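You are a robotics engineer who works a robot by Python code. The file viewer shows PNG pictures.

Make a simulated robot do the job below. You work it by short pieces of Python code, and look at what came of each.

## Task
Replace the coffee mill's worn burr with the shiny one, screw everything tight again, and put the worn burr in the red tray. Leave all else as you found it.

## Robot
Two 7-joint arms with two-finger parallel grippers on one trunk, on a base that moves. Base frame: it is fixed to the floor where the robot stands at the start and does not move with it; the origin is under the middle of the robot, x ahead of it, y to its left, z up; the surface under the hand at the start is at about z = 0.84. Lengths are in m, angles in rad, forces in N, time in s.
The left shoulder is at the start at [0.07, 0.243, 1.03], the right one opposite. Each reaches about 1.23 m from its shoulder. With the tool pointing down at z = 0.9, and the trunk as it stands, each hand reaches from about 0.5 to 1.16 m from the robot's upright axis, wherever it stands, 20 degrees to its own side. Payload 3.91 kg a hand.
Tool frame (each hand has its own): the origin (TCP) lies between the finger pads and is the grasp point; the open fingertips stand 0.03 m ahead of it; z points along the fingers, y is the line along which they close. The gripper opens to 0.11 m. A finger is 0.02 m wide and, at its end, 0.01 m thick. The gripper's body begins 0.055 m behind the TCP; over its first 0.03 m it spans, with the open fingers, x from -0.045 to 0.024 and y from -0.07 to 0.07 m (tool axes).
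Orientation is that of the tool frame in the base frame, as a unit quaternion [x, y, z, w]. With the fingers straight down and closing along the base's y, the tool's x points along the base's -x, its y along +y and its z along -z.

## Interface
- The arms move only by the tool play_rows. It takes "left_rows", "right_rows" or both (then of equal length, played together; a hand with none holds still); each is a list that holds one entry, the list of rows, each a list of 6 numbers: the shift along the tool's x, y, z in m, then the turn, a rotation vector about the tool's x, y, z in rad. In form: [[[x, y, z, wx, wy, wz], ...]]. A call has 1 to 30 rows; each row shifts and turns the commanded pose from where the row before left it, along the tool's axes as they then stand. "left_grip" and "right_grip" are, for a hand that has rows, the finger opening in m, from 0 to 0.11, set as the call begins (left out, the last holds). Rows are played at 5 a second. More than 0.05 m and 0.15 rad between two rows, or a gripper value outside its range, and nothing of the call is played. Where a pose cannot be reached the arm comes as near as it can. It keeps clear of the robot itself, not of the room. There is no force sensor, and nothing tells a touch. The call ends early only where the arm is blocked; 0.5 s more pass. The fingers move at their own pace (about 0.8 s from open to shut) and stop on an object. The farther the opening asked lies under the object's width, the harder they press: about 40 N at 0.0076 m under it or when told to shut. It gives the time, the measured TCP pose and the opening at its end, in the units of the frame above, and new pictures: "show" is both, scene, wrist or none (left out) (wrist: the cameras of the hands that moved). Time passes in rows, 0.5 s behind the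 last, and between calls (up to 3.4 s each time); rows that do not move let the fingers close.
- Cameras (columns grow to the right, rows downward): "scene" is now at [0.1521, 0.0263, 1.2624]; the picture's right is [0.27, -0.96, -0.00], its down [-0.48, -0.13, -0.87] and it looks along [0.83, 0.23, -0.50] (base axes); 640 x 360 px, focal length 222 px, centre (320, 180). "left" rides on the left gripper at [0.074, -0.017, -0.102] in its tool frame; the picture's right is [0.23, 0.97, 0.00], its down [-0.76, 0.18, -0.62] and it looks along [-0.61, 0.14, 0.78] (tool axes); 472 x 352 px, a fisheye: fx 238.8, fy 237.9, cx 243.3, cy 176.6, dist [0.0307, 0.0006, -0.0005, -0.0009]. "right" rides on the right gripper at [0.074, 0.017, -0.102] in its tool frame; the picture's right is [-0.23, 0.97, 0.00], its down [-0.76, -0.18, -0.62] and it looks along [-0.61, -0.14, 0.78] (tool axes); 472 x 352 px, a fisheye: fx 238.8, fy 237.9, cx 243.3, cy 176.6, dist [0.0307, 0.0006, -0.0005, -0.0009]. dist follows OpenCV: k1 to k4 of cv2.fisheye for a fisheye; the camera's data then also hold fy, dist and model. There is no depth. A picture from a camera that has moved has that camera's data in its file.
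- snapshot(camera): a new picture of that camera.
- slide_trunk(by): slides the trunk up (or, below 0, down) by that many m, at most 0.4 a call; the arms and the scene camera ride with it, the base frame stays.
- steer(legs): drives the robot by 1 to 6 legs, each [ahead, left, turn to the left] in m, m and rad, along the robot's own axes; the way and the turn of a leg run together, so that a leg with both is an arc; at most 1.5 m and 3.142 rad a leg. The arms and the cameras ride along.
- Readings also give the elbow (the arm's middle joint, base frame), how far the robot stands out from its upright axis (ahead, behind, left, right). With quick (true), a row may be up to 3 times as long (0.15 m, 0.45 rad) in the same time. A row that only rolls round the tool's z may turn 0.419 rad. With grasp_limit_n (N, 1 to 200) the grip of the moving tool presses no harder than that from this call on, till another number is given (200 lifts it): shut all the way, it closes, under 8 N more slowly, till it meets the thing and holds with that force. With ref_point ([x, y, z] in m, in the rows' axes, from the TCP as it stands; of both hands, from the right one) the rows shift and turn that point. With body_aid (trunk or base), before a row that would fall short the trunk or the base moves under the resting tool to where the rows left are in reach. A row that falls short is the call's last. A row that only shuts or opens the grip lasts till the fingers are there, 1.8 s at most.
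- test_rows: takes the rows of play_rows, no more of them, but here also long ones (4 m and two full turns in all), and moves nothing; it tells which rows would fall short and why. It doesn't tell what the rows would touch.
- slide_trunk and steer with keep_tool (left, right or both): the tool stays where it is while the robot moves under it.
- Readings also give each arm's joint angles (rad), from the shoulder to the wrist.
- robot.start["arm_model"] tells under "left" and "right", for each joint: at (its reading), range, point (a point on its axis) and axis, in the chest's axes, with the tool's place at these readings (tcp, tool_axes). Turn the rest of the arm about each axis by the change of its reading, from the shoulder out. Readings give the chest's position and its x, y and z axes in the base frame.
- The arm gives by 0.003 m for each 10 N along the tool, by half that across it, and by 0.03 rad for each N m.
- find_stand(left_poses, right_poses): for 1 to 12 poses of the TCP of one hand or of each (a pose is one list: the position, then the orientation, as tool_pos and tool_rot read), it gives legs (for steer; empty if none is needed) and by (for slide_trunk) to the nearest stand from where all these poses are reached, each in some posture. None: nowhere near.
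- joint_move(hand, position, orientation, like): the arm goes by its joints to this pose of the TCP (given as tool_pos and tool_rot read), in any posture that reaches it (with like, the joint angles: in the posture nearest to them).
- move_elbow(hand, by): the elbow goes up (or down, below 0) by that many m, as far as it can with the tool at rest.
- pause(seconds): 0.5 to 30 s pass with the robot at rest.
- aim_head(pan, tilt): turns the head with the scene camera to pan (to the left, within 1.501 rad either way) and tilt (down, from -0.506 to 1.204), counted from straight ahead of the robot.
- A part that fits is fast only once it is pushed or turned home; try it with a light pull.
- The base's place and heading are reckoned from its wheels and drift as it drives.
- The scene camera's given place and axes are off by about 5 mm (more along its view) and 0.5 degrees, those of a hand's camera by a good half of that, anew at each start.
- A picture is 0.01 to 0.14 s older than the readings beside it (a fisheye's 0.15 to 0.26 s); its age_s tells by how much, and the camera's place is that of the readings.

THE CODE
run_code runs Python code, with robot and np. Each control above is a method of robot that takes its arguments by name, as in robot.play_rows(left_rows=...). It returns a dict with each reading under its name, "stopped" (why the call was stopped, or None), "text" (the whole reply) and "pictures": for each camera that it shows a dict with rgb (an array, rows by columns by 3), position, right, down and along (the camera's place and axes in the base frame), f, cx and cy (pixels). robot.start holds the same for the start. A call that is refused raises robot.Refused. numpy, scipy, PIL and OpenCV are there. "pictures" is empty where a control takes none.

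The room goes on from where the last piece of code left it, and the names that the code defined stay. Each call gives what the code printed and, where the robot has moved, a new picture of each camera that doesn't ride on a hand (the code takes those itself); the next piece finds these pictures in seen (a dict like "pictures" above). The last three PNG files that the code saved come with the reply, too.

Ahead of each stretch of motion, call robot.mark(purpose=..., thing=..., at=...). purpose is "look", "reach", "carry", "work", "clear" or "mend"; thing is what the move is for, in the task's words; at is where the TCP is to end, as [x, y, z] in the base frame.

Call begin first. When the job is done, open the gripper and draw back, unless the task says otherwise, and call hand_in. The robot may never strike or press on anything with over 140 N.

Request:
begin()

```text
The code runs in /workdir/runs/start0.
clock: 0.0
left_tool_pos: [0.6629, 0.3266, 1.2097]
left_tool_rot: [-0.001, 1.0, 0.0, -0.001]
left_width: 0.11
left_joint angles: [2.007, 0.974, -1.391, 1.82, 1.967, -2.012, 0.96]
left_elbow: [0.3703, 0.6677, 1.178]
right_tool_pos: [0.7153, -0.1864, 1.1062]
right_tool_rot: [0.0, 1.0, -0.002, -0.001]
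right_width: 0.1101
right_joint angles: [1.656, 0.738, -1.147, 1.834, -1.377, 2.012, -1.99]
right_elbow: [0.491, -0.5782, 1.0832]
trunk travel left (down, up): [-0.475, 0.465]
robot x, y, heading: [-0.0038, 0.0018, -0.001]
stands out: [0.777, 0.27, 0.759, 0.675]
chest position: [0.0087, 0.0004, 1.0292]
chest axes: [[1.0, 0.0, -0.0093], [0.0, 1.0, -0.0009], [0.0093, 0.0009, 1.0]]
head pan, tilt: [0.272, 0.515]
at 0 s; pictures: scene
```

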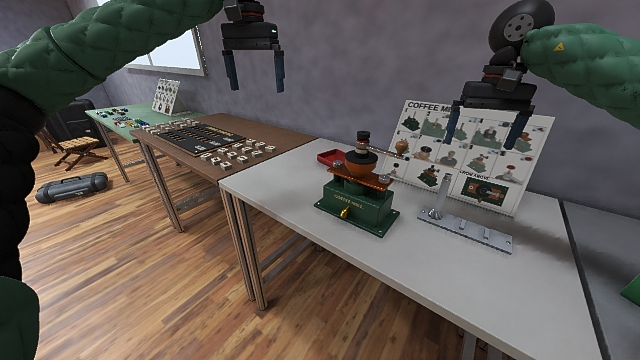

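```python
from PIL import Image
import cv2, json
print(robot.start.keys())
print(robot.start['arm_model'])
def save(p,name,scale=1,crop=None):
    im=p['rgb']
    if crop: im=im[crop[1]:crop[3],crop[0]:crop[2]]
    im=Image.fromarray(np.array(im).astype(np.uint8))
    im=im.resize((int(im.width*scale),int(im.height*scale)),Image.LANCZOS)
    im.save(name)
s=robot.snapshot(camera='scene')
print(s['text'])
ps=s['pictures']['scene']
print({k:v for k,v in ps.items() if k!='rgb'})
save(ps,'a.png',4,(290,80,580,270))
l=robot.snapshot(camera='left')['pictures']['left']; r=robot.snapshot(camera='right')['pictures']['right']
print({k:v for k,v in r.items() if k!='rgb'})
save(l,'b.png',2);save(r,'c.png',2)
```

```text
dict_keys(['stopped', 'text', 'clock', 'left_tool_pos', 'left_tool_rot', 'left_width', 'left_joint angles', 'left_elbow', 'right_tool_pos', 'right_tool_rot', 'right_width', 'right_joint angles', 'right_elbow', 'trunk travel left (down, up)', 'robot x, y, heading', 'stands out', 'chest position', 'chest axes', 'head pan, tilt', 'pictures', 'arm_model'])
{'left': {'at': [2.00678, 0.97389, -1.3905, 1.82003, 1.96751, -2.01289, 0.95923], 'range': [[-1.15192, 2.96706], [-0.40143, 2.56563], [-2.56563, 2.56563], [0.03491, 2.51327], [-2.86234, 2.86234], [-2.00713, 2.00713], [-3.00197, 3.00197]], 'point': [[0.0604, 0.1549, 0.0015], [0.0604, 0.2416, 0.0015], [0.1427, 0.3757, 0.0409], [0.3591, 0.6682, 0.1518], [0.4651, 0.5746, 0.2349], [0.6389, 0.3233, 0.3829], [0.6398, 0.3234, 0.3279]], 'axis': [[0.0, -1.0, -0.0009], [-0.4306, -0.0008, 0.9025], [-0.5073, -0.8269, -0.2428], [0.5575, -0.1, -0.8241], [-0.5118, 0.7402, -0.436], [-0.8183, -0.5746, -0.015], [-0.0175, -0.0011, 0.9998]], 'slides': [False, False, False, False, False, False, False], 'tcp': [0.6422, 0.3236, 0.1929], 'tool_axes':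 [[-0.9998, -0.0006, -0.0175], [-0.0006, 1.0, 0.0011], [0.0175, 0.0011, -0.9998]]}, 'right': {'at': [1.65649, 0.73862, -1.14686, 1.83364, -1.37741, 2.01236, -1.9902], 'range': [[-1.15192, 2.96706], [-0.40143, 2.56563], [-2.56563, 2.56563], [0.03491, 2.51327], [-2.86234, 2.86234], [-2.00713, 2.00713], [-3.00197, 3.00197]], 'point': [[0.0604, -0.1568, 0.0012], [0.0604, -0.2434, 0.0011], [0.1798, -0.3527, 0.0124], [0.4797, -0.5826, 0.056], [0.5693, -0.4684, 0.1324], [0.6919, -0.1882, 0.2798], [0.6928, -0.1882, 0.2248]], 'axis': [[0.0, -1.0, -0.0009], [0.0948, 0.0009, -0.9955], [0.7361, -0.6733, 0.0695], [-0.3621, -0.3049, 0.8809], [0.3611, 0.8253, 0.4341], [-0.9129, 0.4078, -0.0159], [0.0177, 0.0004, -0.9998]], 'slides': [False, False, False, False, False, False, False], 'tcp': [0.6952, -0.1882, 0.0898], 'tool_axes': [[-0.9998, 0.0006, -0.0177], [0.0006, 1.0, 0.0004], [0.0177, 0.0004, -0.9998]]}}
taken
{'position': array([0.1521, 0.0263, 1.2624]), 'right': array([ 0.2682, -0.9634, -0.0016]), 'down': array([-0.4822, -0.1328, -0.866 ]), 'along': array([ 0.834 ,  0.2331, -0.5001]), 'f': 222.0, 'cx': 320.0, 'cy': 180.0, 'age_s': 0.022}
{'position': array([ 0.6428, -0.1686,  1.2082]), 'right': array([ 0.2274,  0.9738, -0.002 ]), 'down': array([ 0.7627, -0.1768,  0.6221]), 'along': array([ 0.6055, -0.143 , -0.7829]), 'f': 238.8, 'cx': 243.3, 'cy': 176.6, 'fy': 237.9, 'dist': array([ 0.0307,  0.0006, -0.0005, -0.0009]), 'model': 'fisheye', 'age_s': 0.209}
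at 0 s; pictures: a.png, b.png, c.png
```

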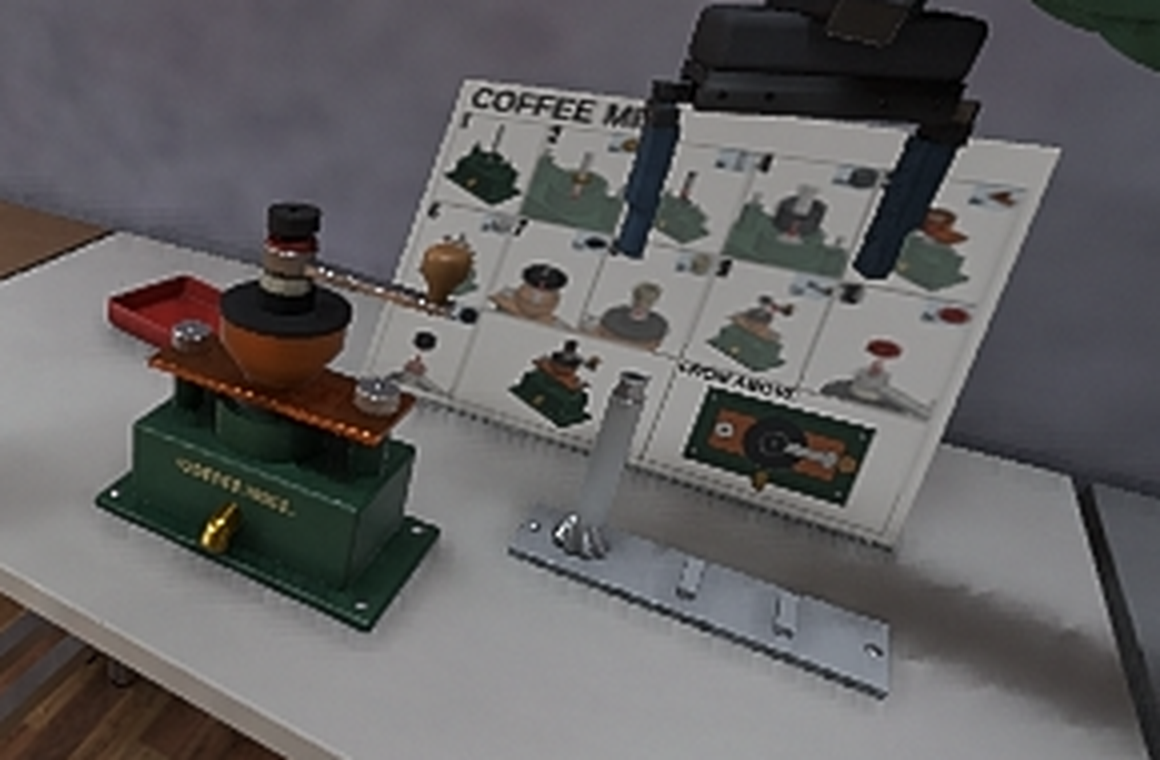

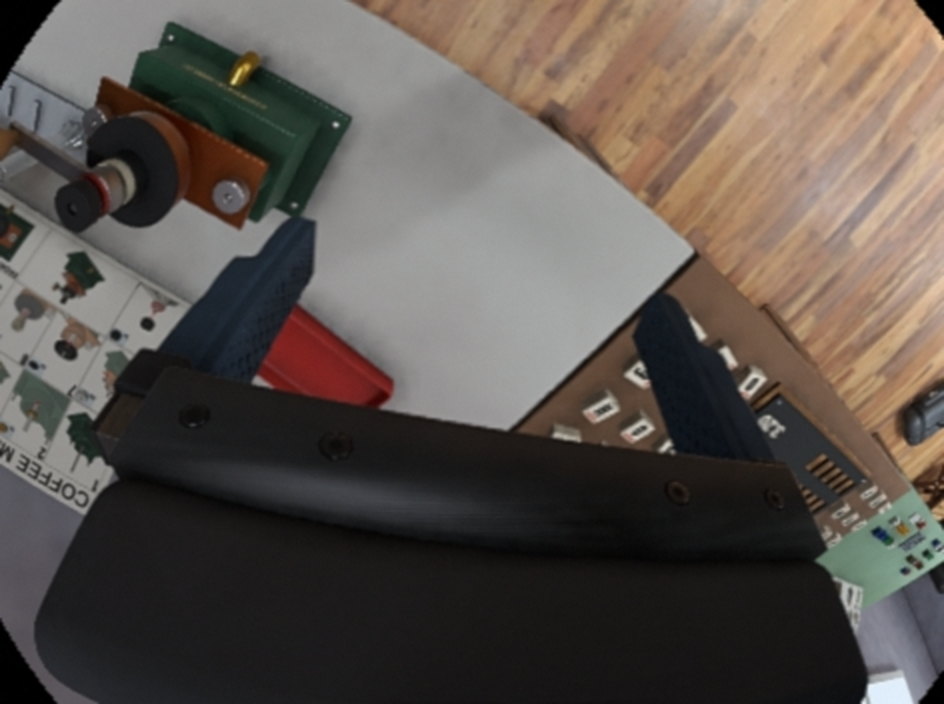

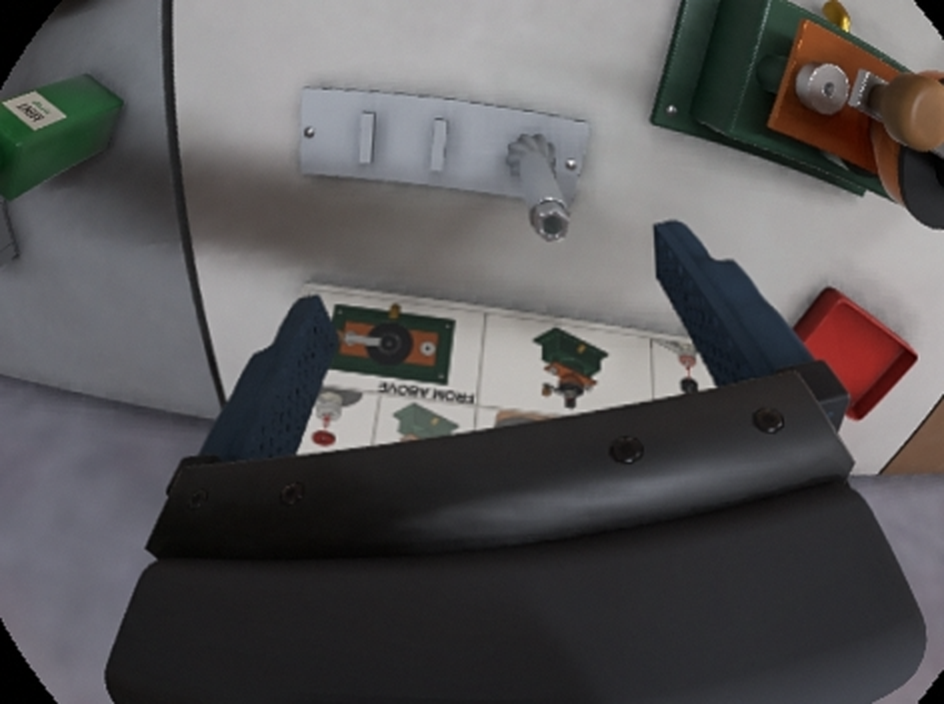

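```python
from scipy.spatial.transform import Rotation as Rot
np.set_printoptions(precision=4,suppress=True,linewidth=160)
def ray(p,u,v):
    if p.get('model')=='fisheye':
        x=(u-p['cx'])/p['f']; y=(v-p['cy'])/p['fy']; td=np.hypot(x,y); k=p['dist']; t=td
        for _ in range(20):
            t=td/(1+k[0]*t**2+k[1]*t**4+k[2]*t**6+k[3]*t**8)
        d=np.array([x/td*np.sin(t),y/td*np.sin(t),np.cos(t)]) if td>1e-9 else np.array([0,0,1.])
    else:
        d=np.array([(u-p['cx'])/p['f'],(v-p['cy'])/p['f'],1.])
    d=d[0]*np.array(p['right'])+d[1]*np.array(p['down'])+d[2]*np.array(p['along'])
    return np.array(p['position']),d/np.linalg.norm(d)
def proj(p,X):
    X=np.asarray(X,float); d=X-np.array(p['position'])
    x=d@np.array(p['right']);y=d@np.array(p['down']);z=d@np.array(p['along'])
    if p.get('model')=='fisheye':
        r=np.hypot(x,y); t=np.arctan2(r,z);k=p['dist']
        td=t*(1+k[0]*t**2+k[1]*t**4+k[2]*t**6+k[3]*t**8)
        s=td/np.maximum(r,1e-12)
        return np.stack([p['cx']+p['f']*x*s,p['cy']+p['fy']*y*s],-1)
    return np.stack([p['cx']+p['f']*x/z,p['cy']+p['f']*y/z],-1)
def onz(p,u,v,z):
    o,d=ray(p,u,v); return o+d*(z-o[2])/d[2]
def tri(obs):
    A=np.zeros((3,3));b=np.zeros(3)
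    for p,u,v in obs:
        o,d=ray(p,u,v);M=np.eye(3)-np.outer(d,d);A+=M;b+=M@o
    X=np.linalg.solve(A,b)
    return X,[np.round(proj(p,X)-[u,v],1) for p,u,v in obs]
def zoom(p,name,crop,scale,grid=10,pts=None,gamma=1.0):
    # crop x0,y0,x1,y1; tick labels in source pixel coordinates (pixel centres at integers)
    x0,y0,x1,y1=crop
    im=np.array(p['rgb'])[y0:y1,x0:x1].astype(np.float32)
    im=(255*(im/255)**gamma).astype(np.uint8)
    im=cv2.resize(im,None,fx=scale,fy=scale,interpolation=cv2.INTER_CUBIC)
    im=np.ascontiguousarray(im)
    f=lambda u,v:(int(round((u-x0+.5)*scale-.5)),int(round((v-y0+.5)*scale-.5)))
    if grid:
        for u in range((x0+grid-1)//grid*grid,x1,grid):
            a=f(u,y0)[0]; cv2.line(im,(a,0),(a,8),(255,255,0),1); cv2.putText(im,str(u),(a-12,20),0,0.38,(255,255,0),1)
        for v in range((y0+grid-1)//grid*grid,y1,grid):
            a=f(x0,v)[1]; cv2.line(im,(0,a),(8,a),(255,255,0),1); cv2.putText(im,str(v),(10,a+4),0,0.38,(255,255,0),1)
        for u in range((x0+grid-1)//grid*grid,x1,grid):
            for v in range((y0+grid-1)//grid*grid,y1,grid):
                cv2.circle(im,f(u,v),1,(0,255,255),-1)
    if pts is not None:
        for X in pts:
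            u,v=proj(p,X); cv2.circle(im,f(u,v),1,(255,0,255),-1)
    Image.fromarray(im).save(name)
S0,L0,R0=ps,l,r
zoom(S0,'a.png',(305,120,425,245),8)
zoom(L0,'b.png',(0,0,185,130),6)
zoom(R0,'c.png',(300,0,472,130),6)
```

```text
at 0 s; pictures: a.png, b.png, c.png
```

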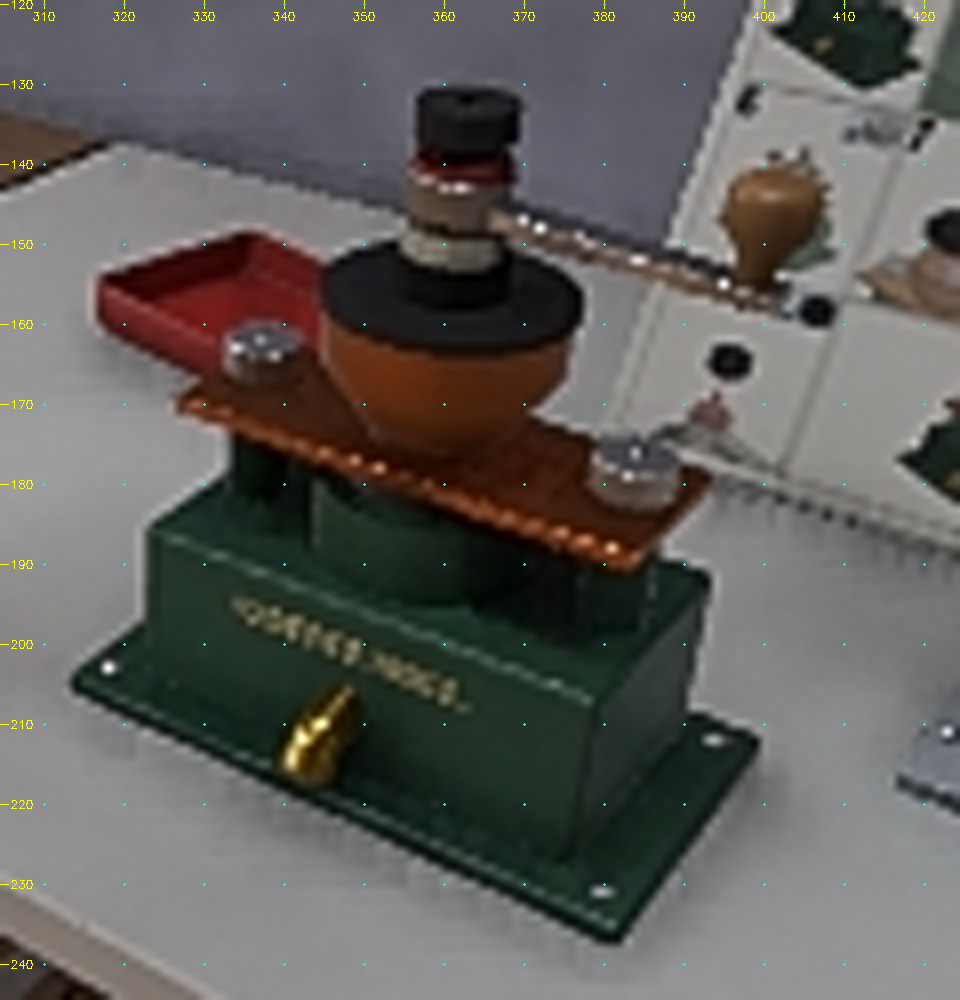

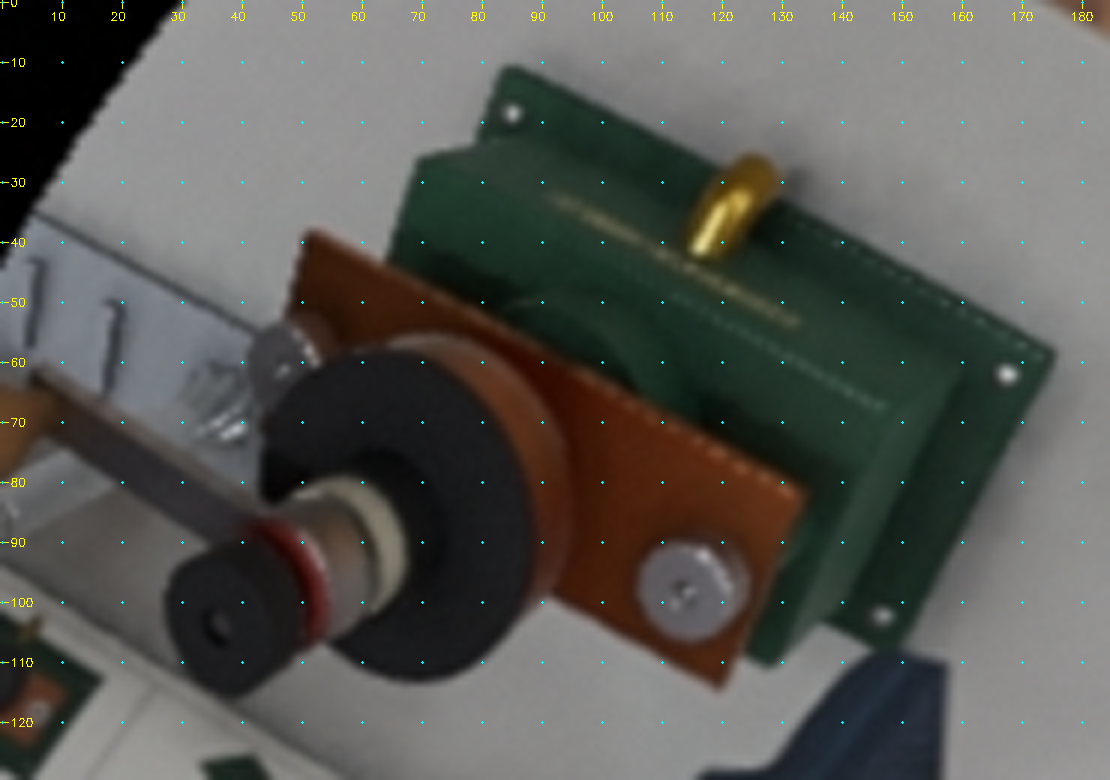

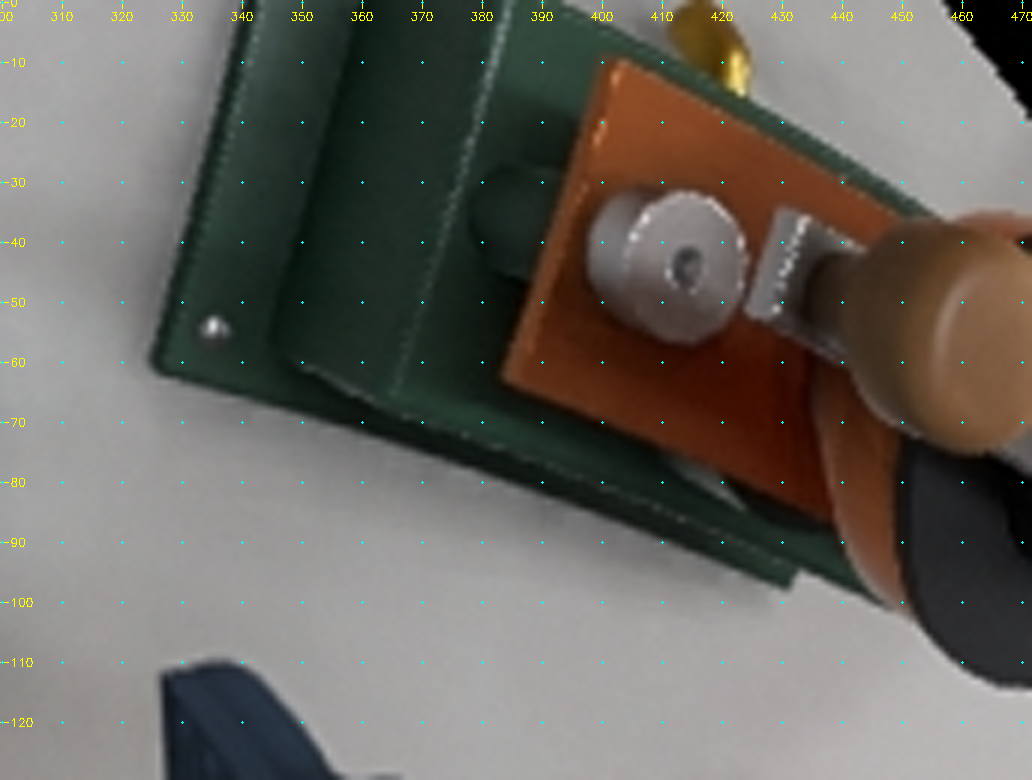

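```python
print('knob top',tri([(S0,363,132),(L0,36,104)]))
print('nutL',tri([(S0,337.3,162),(L0,113.7,98.3)]))
print('nutR',tri([(S0,384,176.3),(L0,47,61),(R0,414.3,44.3)]))
print('plate FR',tri([(S0,384,189.3),(L0,51,38),(R0,401,9.5)]))
print('plate FL',tri([(S0,326.8,169.5),(L0,134,82)]))
print('plate BR',tri([(S0,393.5,179),(R0,384,63)]))
print('screw FL',tri([(S0,318,202.8),(L0,167.5,62)]))
print('screw FR',tri([(S0,379.5,230.8),(L0,85,18.5)]))
print('screw BR',tri([(S0,393.8,211.8),(R0,335.5,54.5)]))
zoom(S0,'a.png',(380,95,560,220),7,grid=20)
zoom(R0,'b.png',(140,30,310,130),7)
zoom(S0,'c.png',(410,165,520,260),9)
```

```text
knob top (array([0.7132, 0.0696, 1.084 ]), [array([-0.3,  0.3]), array([-0.7,  0.4])])
nutL (array([0.7401, 0.1367, 0.9802]), [array([ 0.2, -0.2]), array([ 0.4, -0.2])])
nutR (array([0.6882, 0.0021, 0.9783]), [array([-0.3,  0.2]), array([-0.5,  0.9]), array([-0.2, -1. ])])
plate FR (array([ 0.6524, -0.0016,  0.9602]), [array([-0.2,  0.3]), array([-0.4,  0.8]), array([ 0.1, -0.8])])
plate FL (array([0.7159, 0.1633, 0.963 ]), [array([-0.1,  0. ]), array([-0.1,  0.1])])
plate BR (array([ 0.7133, -0.0258,  0.9607]), [array([0.1, 0.1]), array([0.4, 0.2])])
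screw FL (array([0.7047, 0.1858, 0.8475]), [array([ 0.5, -0.2]), array([ 0.8, -0.4])])
screw FR (array([ 0.6291, -0.0074,  0.8439]), [array([ 0.2, -0.1]), array([ 0.2, -0.1])])
screw BR (array([ 0.7243, -0.0447,  0.844 ]), [array([-0.1, -0. ]), array([-0.1, -0. ])])
at 0 s; pictures: a.png, b.png, c.png
```

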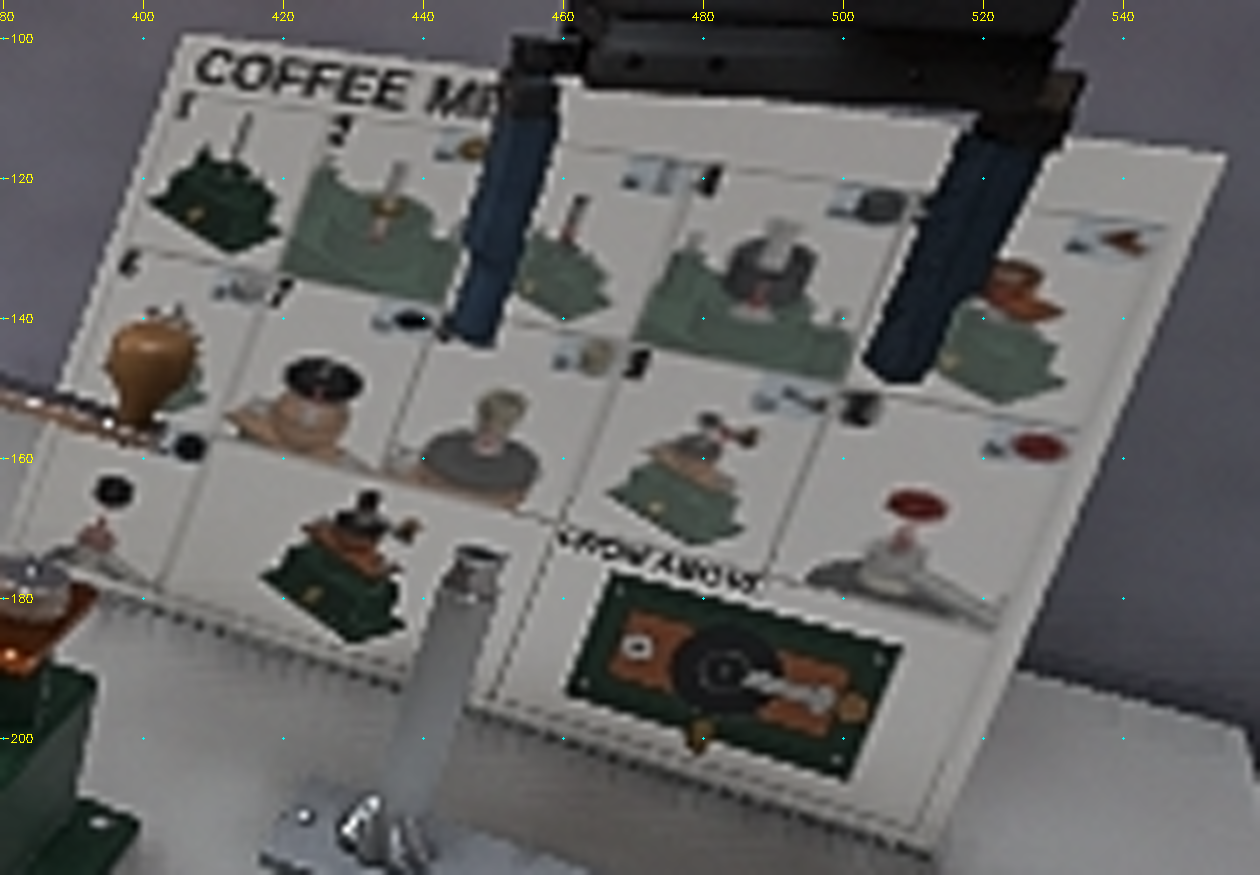

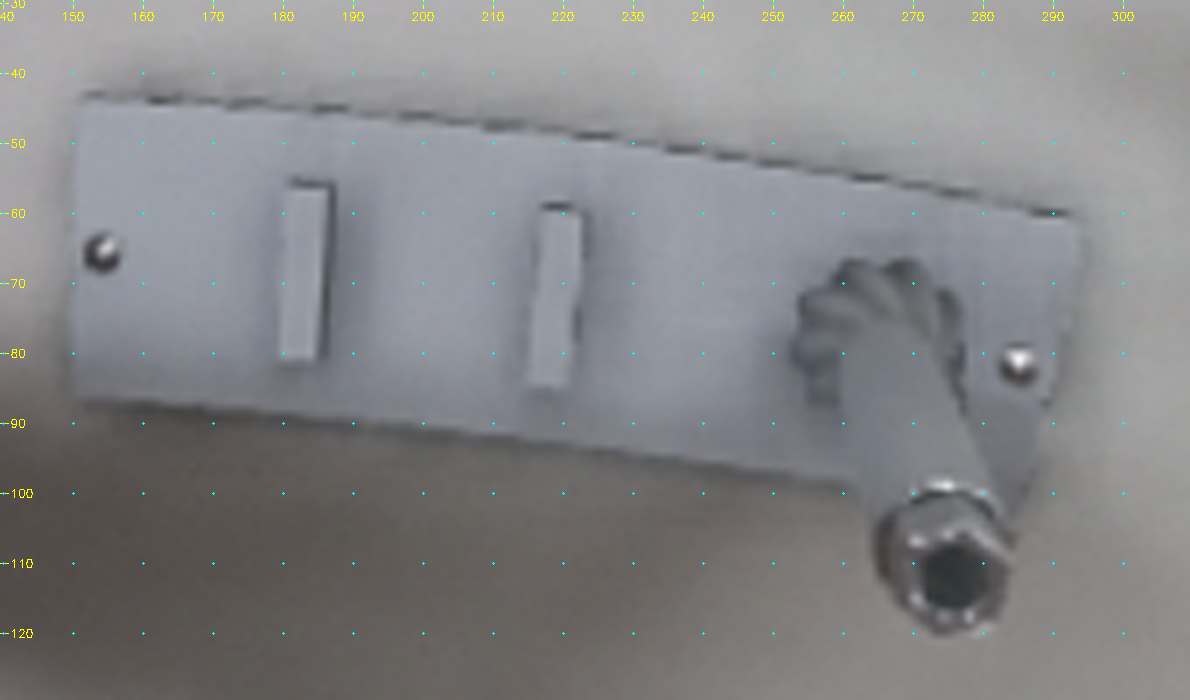

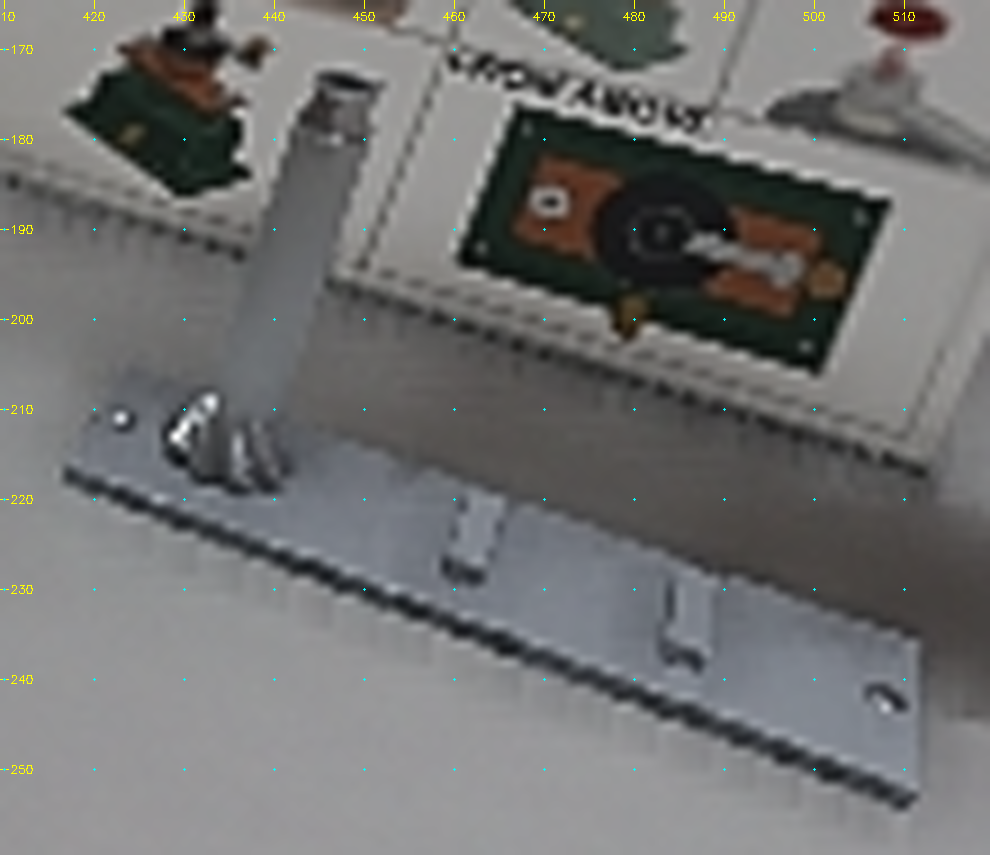

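```python
print('new burr top',tri([(S0,448,173.5),(R0,275.5,112)]))
print('stand screw L',tri([(S0,423,211),(R0,285,81.7)]))
print('stand screw R',tri([(S0,508,242),(R0,154.3,65.7)]))
print('rib1 front',tri([(S0,461,226.5),(R0,219.7,59.5)]))
print('rib2 front',tri([(S0,485.5,236.3),(R0,184,56)]))
def topview(p,z,name,x0=0.35,x1=1.15,y0=-0.55,y1=0.55,res=0.001,grid=0.1):
    xs=np.arange(x1,x0,-res);ys=np.arange(y1,y0,-res)
    X,Y=np.meshgrid(xs,ys,indexing='ij')
    P=np.stack([X,Y,np.full_like(X,z)],-1)
    uv=proj(p,P).astype(np.float32)
    im=cv2.remap(np.array(p['rgb']),uv[...,0],uv[...,1],cv2.INTER_CUBIC)
    for x in np.arange(np.ceil(x0/grid)*grid,x1,grid):
        for y in np.arange(np.ceil(y0/grid)*grid,y1,grid):
            c=(int(round((y1-y)/res)),int(round((x1-x)/res)))
            cv2.circle(im,c,2,(0,255,255),-1); cv2.putText(im,'%.2f,%.2f'%(x,y),(c[0]+3,c[1]-3),0,0.33,(255,255,0),1)
    if name: Image.fromarray(im).save(name)
    return im
topview(S0,0.84,'a.png');topview(L0,0.84,'b.png');topview(R0,0.84,'c.png');
```

```text
new burr top (array([ 0.742 , -0.1599,  0.983 ]), [array([-0.4, -0.2]), array([-1.1, -0.3])])
stand screw L (array([ 0.7561, -0.1302,  0.8415]), [array([-0.3, -0.2]), array([-0.7, -0.2])])
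stand screw R (array([ 0.6791, -0.3236,  0.8394]), [array([-1.2, -0.2]), array([-1.5,  0.1])])
rib1 front (array([ 0.6986, -0.2187,  0.8497]), [array([-0.4, -0.1]), array([-0.6, -0.1])])
rib2 front (array([ 0.6786, -0.2706,  0.8462]), [array([-1.1, -0.2]), array([-1.6, -0. ])])
at 0 s; pictures: a.png, b.png, c.png
```

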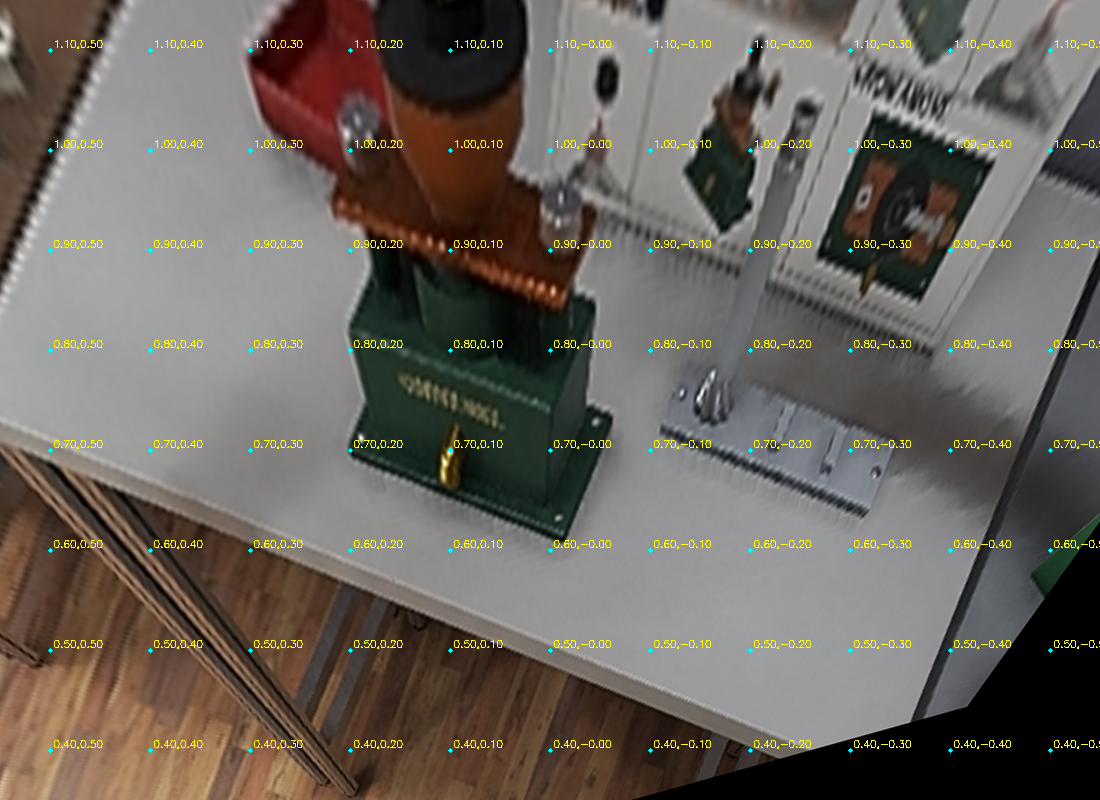

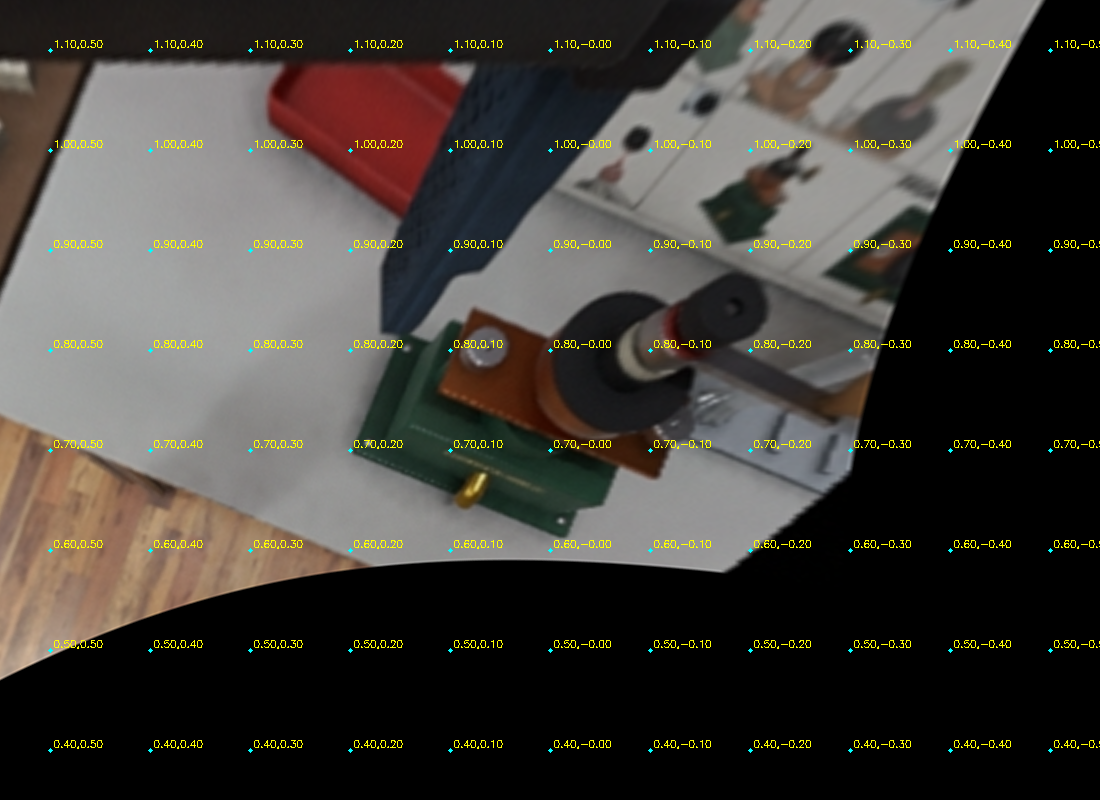

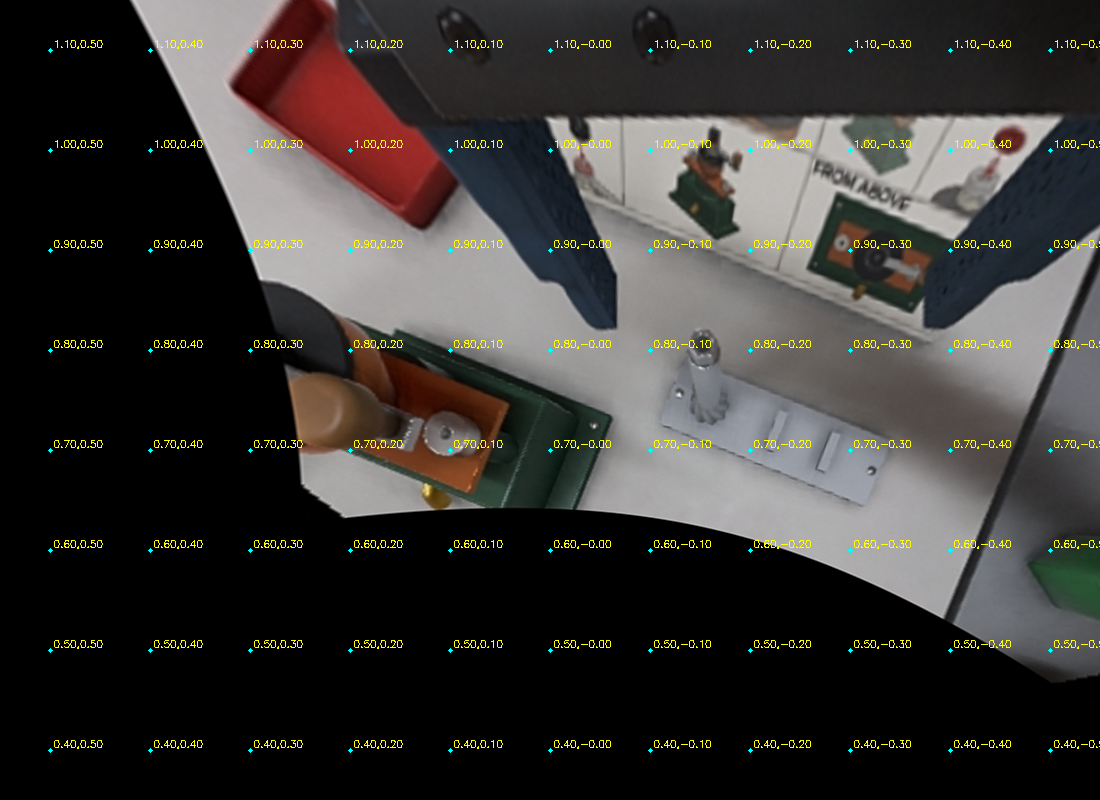

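```python
from scipy.optimize import least_squares
AM=robot.start['arm_model']
CH0=np.array(robot.start['chest position']);CA0=np.array(robot.start['chest axes'])
def fk(hand,q,dz=0):
    m=AM[hand];R=np.eye(3);t=np.zeros(3);pts=[]
    for i in range(7):
        a=np.array(m['axis'][i]);a=a/np.linalg.norm(a);p=np.array(m['point'][i])
        pts.append(R@p+t)
        Ri=Rot.from_rotvec(a*(q[i]-m['at'][i])).as_matrix()
        t=t+R@(p-Ri@p);R=R@Ri
    P=R@np.array(m['tcp'])+t;T=R@np.array(m['tool_axes']).T
    C=CA0.T;o=CH0+[0,0,dz]
    return C@P+o,C@T,[C@p+o for p in pts]
def Rdown(yaw):  # yaw 0 = start orientation; positive = counter-clockwise from above
    return Rot.from_euler('z',yaw).as_matrix()@np.diag([-1.,1,-1])
def ik(hand,P,R,q0,dz=0):
    rg=np.array(AM[hand]['range']);q0=np.clip(q0,rg[:,0]+1e-3,rg[:,1]-1e-3)
    def f(q):
        p,T,_=fk(hand,q,dz)
        return np.r_[p-P,0.3*Rot.from_matrix(T@R.T).as_rotvec(),0.002*(q-q0)]
    s=least_squares(f,q0,bounds=(rg[:,0],rg[:,1]))
    return s.x,np.linalg.norm(s.fun[:6])
qL=np.array(robot.start['left_joint angles']);qR=np.array(robot.start['right_joint angles'])
print(fk('left',qL)[0],fk('right',qR)[0])
yaw0=np.arctan2(-0.36,0.933)
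for dz in (0,0.1,0.2,0.3):
    print('dz',dz)
    for hand,q0,Ps in (('left',qL,[(0.714,0.069,1.25),(0.714,0.069,1.1),(0.714,0.069,0.97),(0.75,0.35,0.87),(1.02,0.19,0.9)]),('right',qR,[(0.714,0.069,1.25),(0.714,0.069,1.0),(0.55,-0.15,0.87),(0.7,-0.25,0.88)])):
        for P in Ps:
            q,e=ik(hand,np.array(P),Rdown(yaw0),q0,dz);print(hand,P,np.round(q,2),round(e,4),np.round(fk(hand,q,dz)[2][3],2))
```

```text
[0.6529 0.3242 1.2157] [ 0.7046 -0.1872  1.1123]
dz 0
left (0.714, 0.069, 1.25) [ 2.    0.52 -1.37  1.59  1.98 -1.96  0.81] 0.0 [0.51 0.48 1.24]
left (0.714, 0.069, 1.1) [ 1.85  0.59 -1.44  1.77  1.86 -1.8   0.86] 0.0 [0.52 0.51 1.16]
left (0.714, 0.069, 0.97) [ 1.72  0.62 -1.51  1.86  1.73 -1.68  0.88] 0.0 [0.52 0.53 1.1 ]
left (0.75, 0.35, 0.87) [ 1.64  1.03 -1.6   1.84  1.61 -1.59  0.44] 0.0 [0.38 0.69 1.05]
left (1.02, 0.19, 0.9) [ 1.65  0.41 -1.61  0.97  1.63 -1.61  0.19] 0.0 [0.58 0.42 1.07]
right (0.714, 0.069, 1.25) [ 1.91  0.27 -1.24  1.46 -1.26  2.01 -1.46] 0.0 [ 0.56 -0.35  1.22]
right (0.714, 0.069, 1.0) [ 1.58  0.35 -1.28  1.72 -1.51  1.86 -1.39] 0.0 [ 0.59 -0.39  1.05]
right (0.55, -0.15, 0.87) [ 1.37  0.86 -1.27  2.31 -1.57  1.77 -1.35] 0.0 [ 0.44 -0.63  0.96]
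right (0.7, -0.25, 0.88) [ 1.39  0.93 -1.27  1.98 -1.61  1.76 -1.74] 0.0 [ 0.42 -0.65  0.98]
dz 0.1
left (0.714, 0.069, 1.25) [ 1.9   0.57 -1.41  1.72  1.91 -1.85  0.85] 0.0 [0.52 0.5  1.29]
left (0.714, 0.069, 1.1) [ 1.75  0.62 -1.49  1.85  1.76 -1.71  0.88] 0.0 [0.52 0.53 1.22]
left (0.714, 0.069, 0.97) [ 1.62  0.63 -1.57  1.89  1.61 -1.59  0.89] 0.0 [0.53 0.53 1.15]
left (0.75, 0.35, 0.87) [ 1.54  1.02 -1.66  1.83  1.52 -1.46  0.44] 0.0 [0.38 0.68 1.12]
left (1.02, 0.19, 0.9) [ 1.56  0.41 -1.64  0.98  1.6  -1.51  0.2 ] 0.0 [0.58 0.43 1.12]
right (0.714, 0.069, 1.25) [ 1.77  0.31 -1.23  1.59 -1.36  1.96 -1.41] 0.0 [ 0.58 -0.37  1.24]
right (0.714, 0.069, 1.0) [ 1.46  0.37 -1.33  1.76 -1.63  1.79 -1.39] 0.0 [ 0.59 -0.4   1.08]
right (0.55, -0.15, 0.87) [ 1.22  0.87 -1.34  2.3  -1.77  1.69 -1.38] 0.0 [ 0.43 -0.63  1.01]
right (0.7, -0.25, 0.88) [ 1.28  0.93 -1.33  1.98 -1.73  1.65 -1.75] 0.0 [ 0.41 -0.66  1.04]
dz 0.2
left (0.714, 0.069, 1.25) [ 1.8   0.61 -1.46  1.81  1.82 -1.75  0.87] 0.0 [0.52 0.52 1.34]
left (0.714, 0.069, 1.1) [ 1.65  0.63 -1.55  1.89  1.65 -1.61  0.89] 0.0 [0.53 0.53 1.27]
left (0.714, 0.069, 0.97) [ 1.51  0.63 -1.63  1.89  1.5  -1.49  0.89] 0.0 [0.53 0.53 1.2 ]
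left (0.75, 0.35, 0.87) [ 1.44  1.   -1.72  1.79  1.44 -1.33  0.44] 0.0 [0.39 0.68 1.18]
left (1.02, 0.19, 0.9) [ 1.47  0.39 -1.67  0.93  1.57 -1.4   0.18] 0.0 [0.58 0.41 1.17]
right (0.714, 0.069, 1.25) [ 1.64  0.34 -1.26  1.69 -1.46  1.89 -1.39] 0.0 [ 0.59 -0.39  1.28]
right (0.714, 0.069, 1.0) [ 1.35  0.37 -1.38  1.77 -1.75  1.72 -1.41] 0.0 [ 0.57 -0.41  1.12]
right (0.55, -0.15, 0.87) [ 1.09  0.86 -1.41  2.25 -1.94  1.6  -1.42] 0.0 [ 0.41 -0.63  1.06]
right (0.7, -0.25, 0.88) [ 1.18  0.92 -1.39  1.94 -1.84  1.53 -1.77] 0.0 [ 0.4  -0.65  1.1 ]
dz 0.3
left (0.714, 0.069, 1.25) [ 1.7   0.63 -1.52  1.87  1.71 -1.66  0.89] 0.0 [0.52 0.53 1.39]
left (0.714, 0.069, 1.1) [ 1.54  0.63 -1.61  1.89  1.53 -1.52  0.89] 0.0 [0.53 0.53 1.32]
left (0.714, 0.069, 0.97) [ 1.41  0.61 -1.69  1.84  1.38 -1.4   0.88] 0.0 [0.53 0.52 1.25]
left (0.75, 0.35, 0.87) [ 1.34  0.95 -1.77  1.71  1.37 -1.21  0.44] 0.0 [0.4  0.66 1.24]
left (1.02, 0.19, 0.9) [ 1.37  0.34 -1.69  0.83  1.56 -1.31  0.13] 0.0 [0.58 0.39 1.22]
right (0.714, 0.069, 1.25) [ 1.52  0.36 -1.3   1.75 -1.57  1.82 -1.39] 0.0 [ 0.59 -0.4   1.31]
right (0.714, 0.069, 1.0) [ 1.24  0.37 -1.43  1.73 -1.87  1.64 -1.45] 0.0 [ 0.56 -0.41  1.17]
right (0.55, -0.15, 0.87) [ 0.98  0.84 -1.47  2.15 -2.09  1.5  -1.46] 0.0 [ 0.39 -0.62  1.12]
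right (0.7, -0.25, 0.88) [ 1.08  0.89 -1.44  1.86 -1.94  1.42 -1.79] 0.0 [ 0.4  -0.64  1.16]
at 0 s; pictures: none, as the robot has not moved
```

```python
def pose_of(r,h):
    return np.array(r[h+'_tool_pos'],float),Rot.from_quat(r[h+'_tool_rot']).as_matrix()
CMD={h:pose_of(robot.start,h) for h in('left','right')}
LAST=robot.start
def rows_between(poses,start):
    P,R=start;rows=[]
    for P2,R2 in poses:
        rows.append([float(x) for x in np.r_[R.T@(P2-P),Rot.from_matrix(R.T@R2).as_rotvec()]]);P,R=P2,R2
    return rows
for h in('left','right'):
    poses=[(np.array([0.714,0.069,1.25]),Rdown(yaw0)),(np.array([0.714,0.069,0.97]),Rdown(yaw0))]
    t=robot.test_rows(**{h+'_rows':[rows_between(poses,CMD[h])]});print(h,t['text'])
poses=[(np.array([0.69,0.2,1.2]),Rdown(-2)),(np.array([0.714,0.069,1.15]),Rdown(-3.9)),(np.array([0.714,0.069,1.1]),Rdown(-3.9)),(np.array([0.714,0.069,1.1]),Rdown(-1)),(np.array([0.714,0.069,1.1]),Rdown(1.5))]
t=robot.test_rows(left_rows=[rows_between(poses,CMD['left'])]);print(t)
help(robot.play_rows)
```

```text
left every row is in reach
right every row is in reach
{'stopped': None, 'text': 'every row is in reach', 'every row is in reach': '', 'pictures': {}}
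Help on function call in module __main__:

call(**given)
at 0 s; pictures: scene
```

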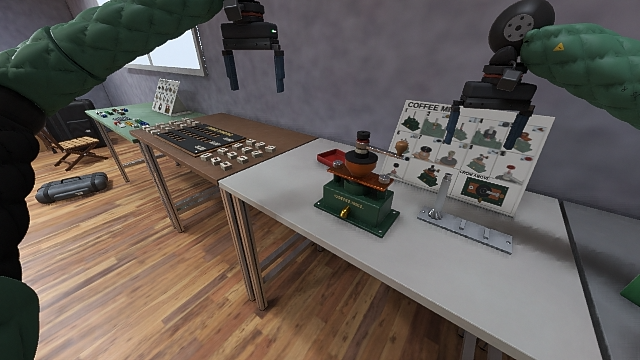

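```python
import pickle
from scipy.spatial.transform import Slerp
PICS={'S0':S0,'L0':L0,'R0':R0};LOG=[]
YAW={'left':0.0,'right':0.0}
def yaw_of(R,near=0):
    y=np.arctan2(-R[1,0],-R[0,0]);return y+2*np.pi*np.round((near-y)/(2*np.pi))
def tilt_of(R): return R[:2,2]
def status(r,hands=('left','right')):
    for h in hands:
        P,R=pose_of(r,h);C,RC=CMD[h]
        e=Rot.from_matrix(R@RC.T).as_rotvec()
        print(f"t={r['clock']:.1f} {h} P={P} dP(mm)={np.round((P-C)*1e3,1)} yaw={yaw_of(R,YAW[h]):.3f} dR(mrad)={np.round(e*1e3)} w={r[h+'_width']:.4f} j={np.round(r[h+'_joint angles'],2)}"+(f" STOPPED {r['stopped']}" if r['stopped'] else ''))
def mkpath(h,wps,v=0.035,w=0.14,ease=True,rnd=0.0,n=None):
    # wps: (pos,yaw) or (pos,yaw,Rextra). returns poses, one per row
    P0,R0_=CMD[h];y0=YAW[h]
    K=[np.r_[P0,y0,Rot.from_matrix(R0_@Rdown(y0).T).as_rotvec()]]
    for wp in wps:
        K.append(np.r_[np.asarray(wp[0],float),wp[1],wp[2] if len(wp)>2 else np.zeros(3)])
    K=np.array(K);D=[K[0]]
    if rnd>0 and len(K)>2:
        for i in range(1,len(K)-1):
            la=np.linalg.norm(K[i,:3]-K[i-1,:3]);lb=np.linalg.norm(K[i+1,:3]-K[i,:3])
            a=K[i]+(K[i-1]-K[i])*min(0.5,rnd/max(la,1e-9));b=K[i]+(K[i+1]-K[i])*min(0.5,rnd/max(lb,1e-9))
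            for t in np.linspace(0,1,9):D.append((1-t)**2*a+2*t*(1-t)*K[i]+t*t*b)
        D.append(K[-1]);K=np.array(D)
    d=np.diff(K,axis=0)
    c=np.maximum(np.linalg.norm(d[:,:3],axis=1)/v,np.hypot(np.abs(d[:,3]),np.linalg.norm(d[:,4:],axis=1))/w)+1e-9
    s=np.r_[0,np.cumsum(c)];tot=s[-1]
    if n is None: n=max(1,int(np.ceil(tot+(1.5 if ease and tot>1 else 0)-1e-6)))
    wt=np.ones(n)
    if ease and n>=4: wt[0]=wt[-1]=0.45;wt[1]=wt[-2]=0.85
    ss=np.cumsum(wt)/wt.sum()*tot
    Q=np.stack([np.interp(ss,s,K[:,j]) for j in range(7)],1)
    return [(q[:3],Rot.from_rotvec(q[4:]).as_matrix()@Rdown(q[3]),q[3]) for q in Q]
def play(paths,grips={},quiet=False,**kw):
    global LAST
    n=max(len(p) for p in paths.values())
    for h in paths: paths[h]=list(paths[h])+[paths[h][-1]]*(n-len(paths[h]))
    for i in range(0,n,30):
        a=dict(kw)
        for h,p in paths.items():
            a[h+'_rows']=[rows_between([(x[0],x[1]) for x in p[i:i+30]],CMD[h])]
            if i==0 and grips.get(h) is not None:a[h+'_grip']=float(grips[h])
        r=robot.play_rows(**a);LAST=r;LOG.append(r)
        for h,p in paths.items():
            e=p[i:i+30][-1];CMD[h]=(np.array(e[0]),e[1]);YAW[h]=float(e[2])
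        if r['stopped']:
            print('!!',r['text']);break
    if not quiet or r['stopped']:status(r,list(paths))
    return r
def go(h,wps,grip=None,v=0.035,w=0.14,rnd=0.03,quiet=False,**kw):
    return play({h:mkpath(h,wps,v,w,rnd=rnd)},{h:grip},quiet,**kw)
def snap(cam,name):
    p=robot.snapshot(camera=cam)['pictures'][cam];p=dict(p);p['cam']=cam
    if cam!='scene':p['width']=LAST[cam+'_width']
    PICS[name]=p;return p
S0['cam']='scene';L0['cam']='left';R0['cam']='right'
MC=np.array([0.714,0.069])
robot.mark(purpose='reach',thing='black knob nut of the coffee mill',at=[0.714,0.069,1.095])
r=go('left',[((0.705,0.17,1.175),-1.45)],grip=0.07)
print(r['text'])
p=snap('left','L1');save(p,'a.png',2.5)
```

```text
t=3.6 left P=[0.7053 0.1683 1.1755] dP(mm)=[ 0.3 -1.7  0.5] yaw=-1.455 dR(mrad)=[ 4.  2. -5.] w=0.0700 j=[ 2.04  0.74 -1.52  1.78  1.98 -1.85 -0.35]
clock: 3.6
left_tool_pos: [0.7053, 0.1683, 1.1755]
left_tool_rot: [0.665, 0.747, 0.001, -0.002]
left_width: 0.07
left_joint angles: [2.037, 0.737, -1.517, 1.775, 1.984, -1.847, -0.347]
left_elbow: [0.4499, 0.5784, 1.2187]
right_tool_pos: [0.7164, -0.1866, 1.105]
right_tool_rot: [0.0, 1.0, -0.002, -0.001]
right_width: 0.1101
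right_joint angles: [1.658, 0.738, -1.147, 1.834, -1.375, 2.014, -1.988]
right_elbow: [0.4903, -0.5812, 1.081]
left joints allow a turn about the tool's z of: [2.618, -3.84]
trunk travel left (down, up): [-0.475, 0.465]
robot x, y, heading: [-0.0038, 0.0018, -0.001]
stands out: [0.777, 0.27, 0.662, 0.676]
chest position: [0.0097, 0.0003, 1.029]
chest axes: [[1.0, -0.0001, -0.0098], [0.0001, 1.0, 0.0], [0.0098, 0.0, 1.0]]
head pan, tilt: [0.272, 0.515]
at 4 s; pictures: scene, a.png
```

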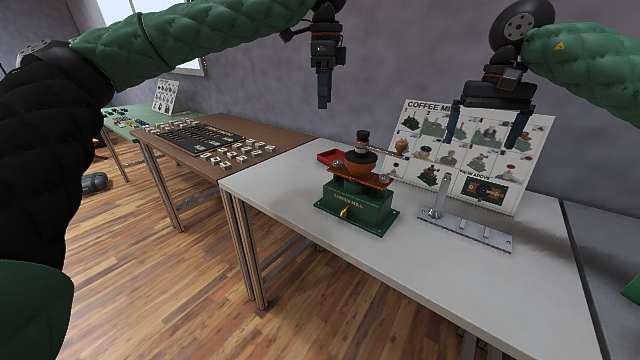

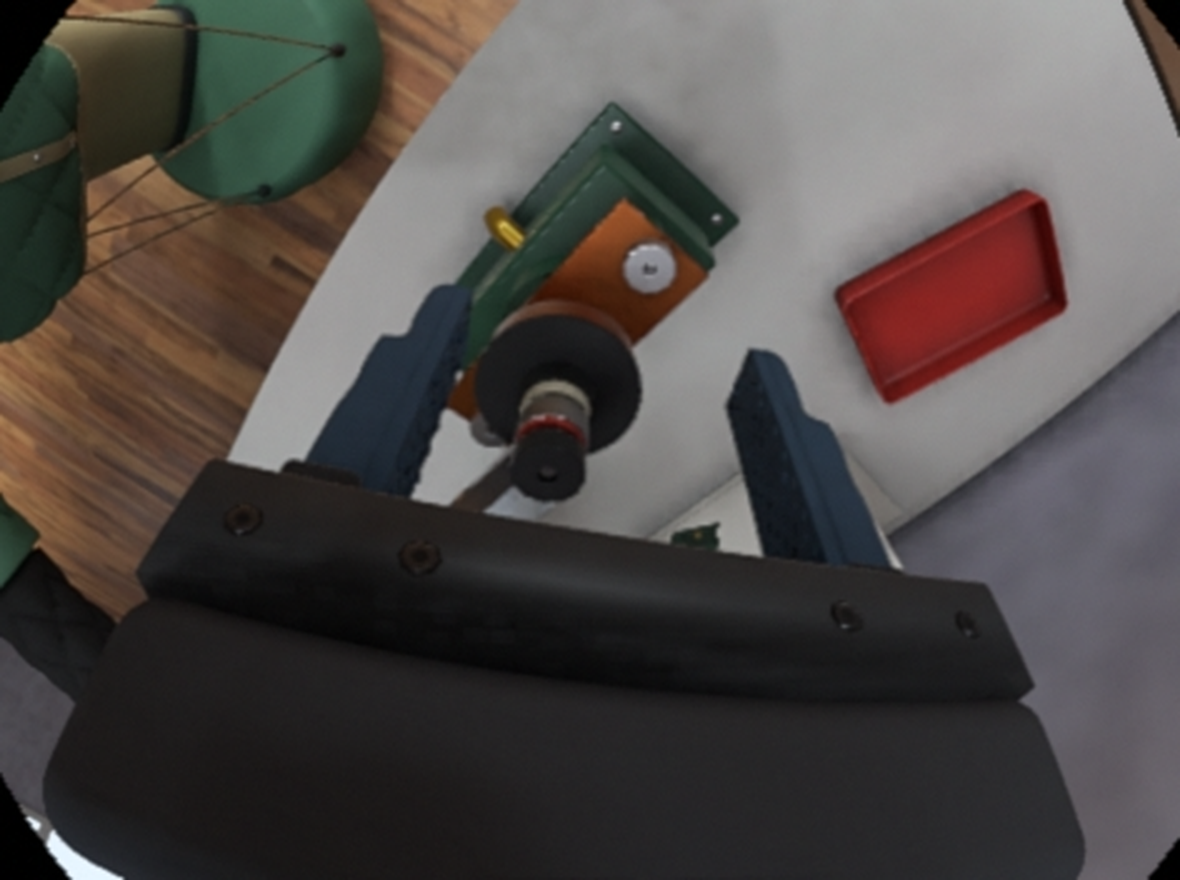

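```python
r=go('left',[((0.712,0.10,1.15),-2.7)])
p=snap('left','L2');save(p,'a.png',2.5)
r=go('left',[((0.714,0.069,1.13),-3.85)])
print([x for x in r['text'].split('\n') if 'allow' in x])
p=snap('left','L3');save(p,'b.png',2.5)
snap('scene','S3');
```

```text
t=6.3 left P=[0.7122 0.0981 1.1501] dP(mm)=[ 0.2 -1.9  0.1] yaw=-2.696 dR(mrad)=[-1.  4.  4.] w=0.0700 j=[ 2.01  0.64 -1.53  1.76  1.97 -1.79 -1.52]
t=8.7 left P=[0.7146 0.0666 1.1301] dP(mm)=[ 0.6 -2.4  0.1] yaw=-3.850 dR(mrad)=[ 3.  3. -0.] w=0.0700 j=[ 1.94  0.59 -1.47  1.76  1.93 -1.8  -2.62]
["left joints allow a turn about the tool's z of: [0.349, -6.109]"]
at 9 s; pictures: scene, a.png, b.png
```

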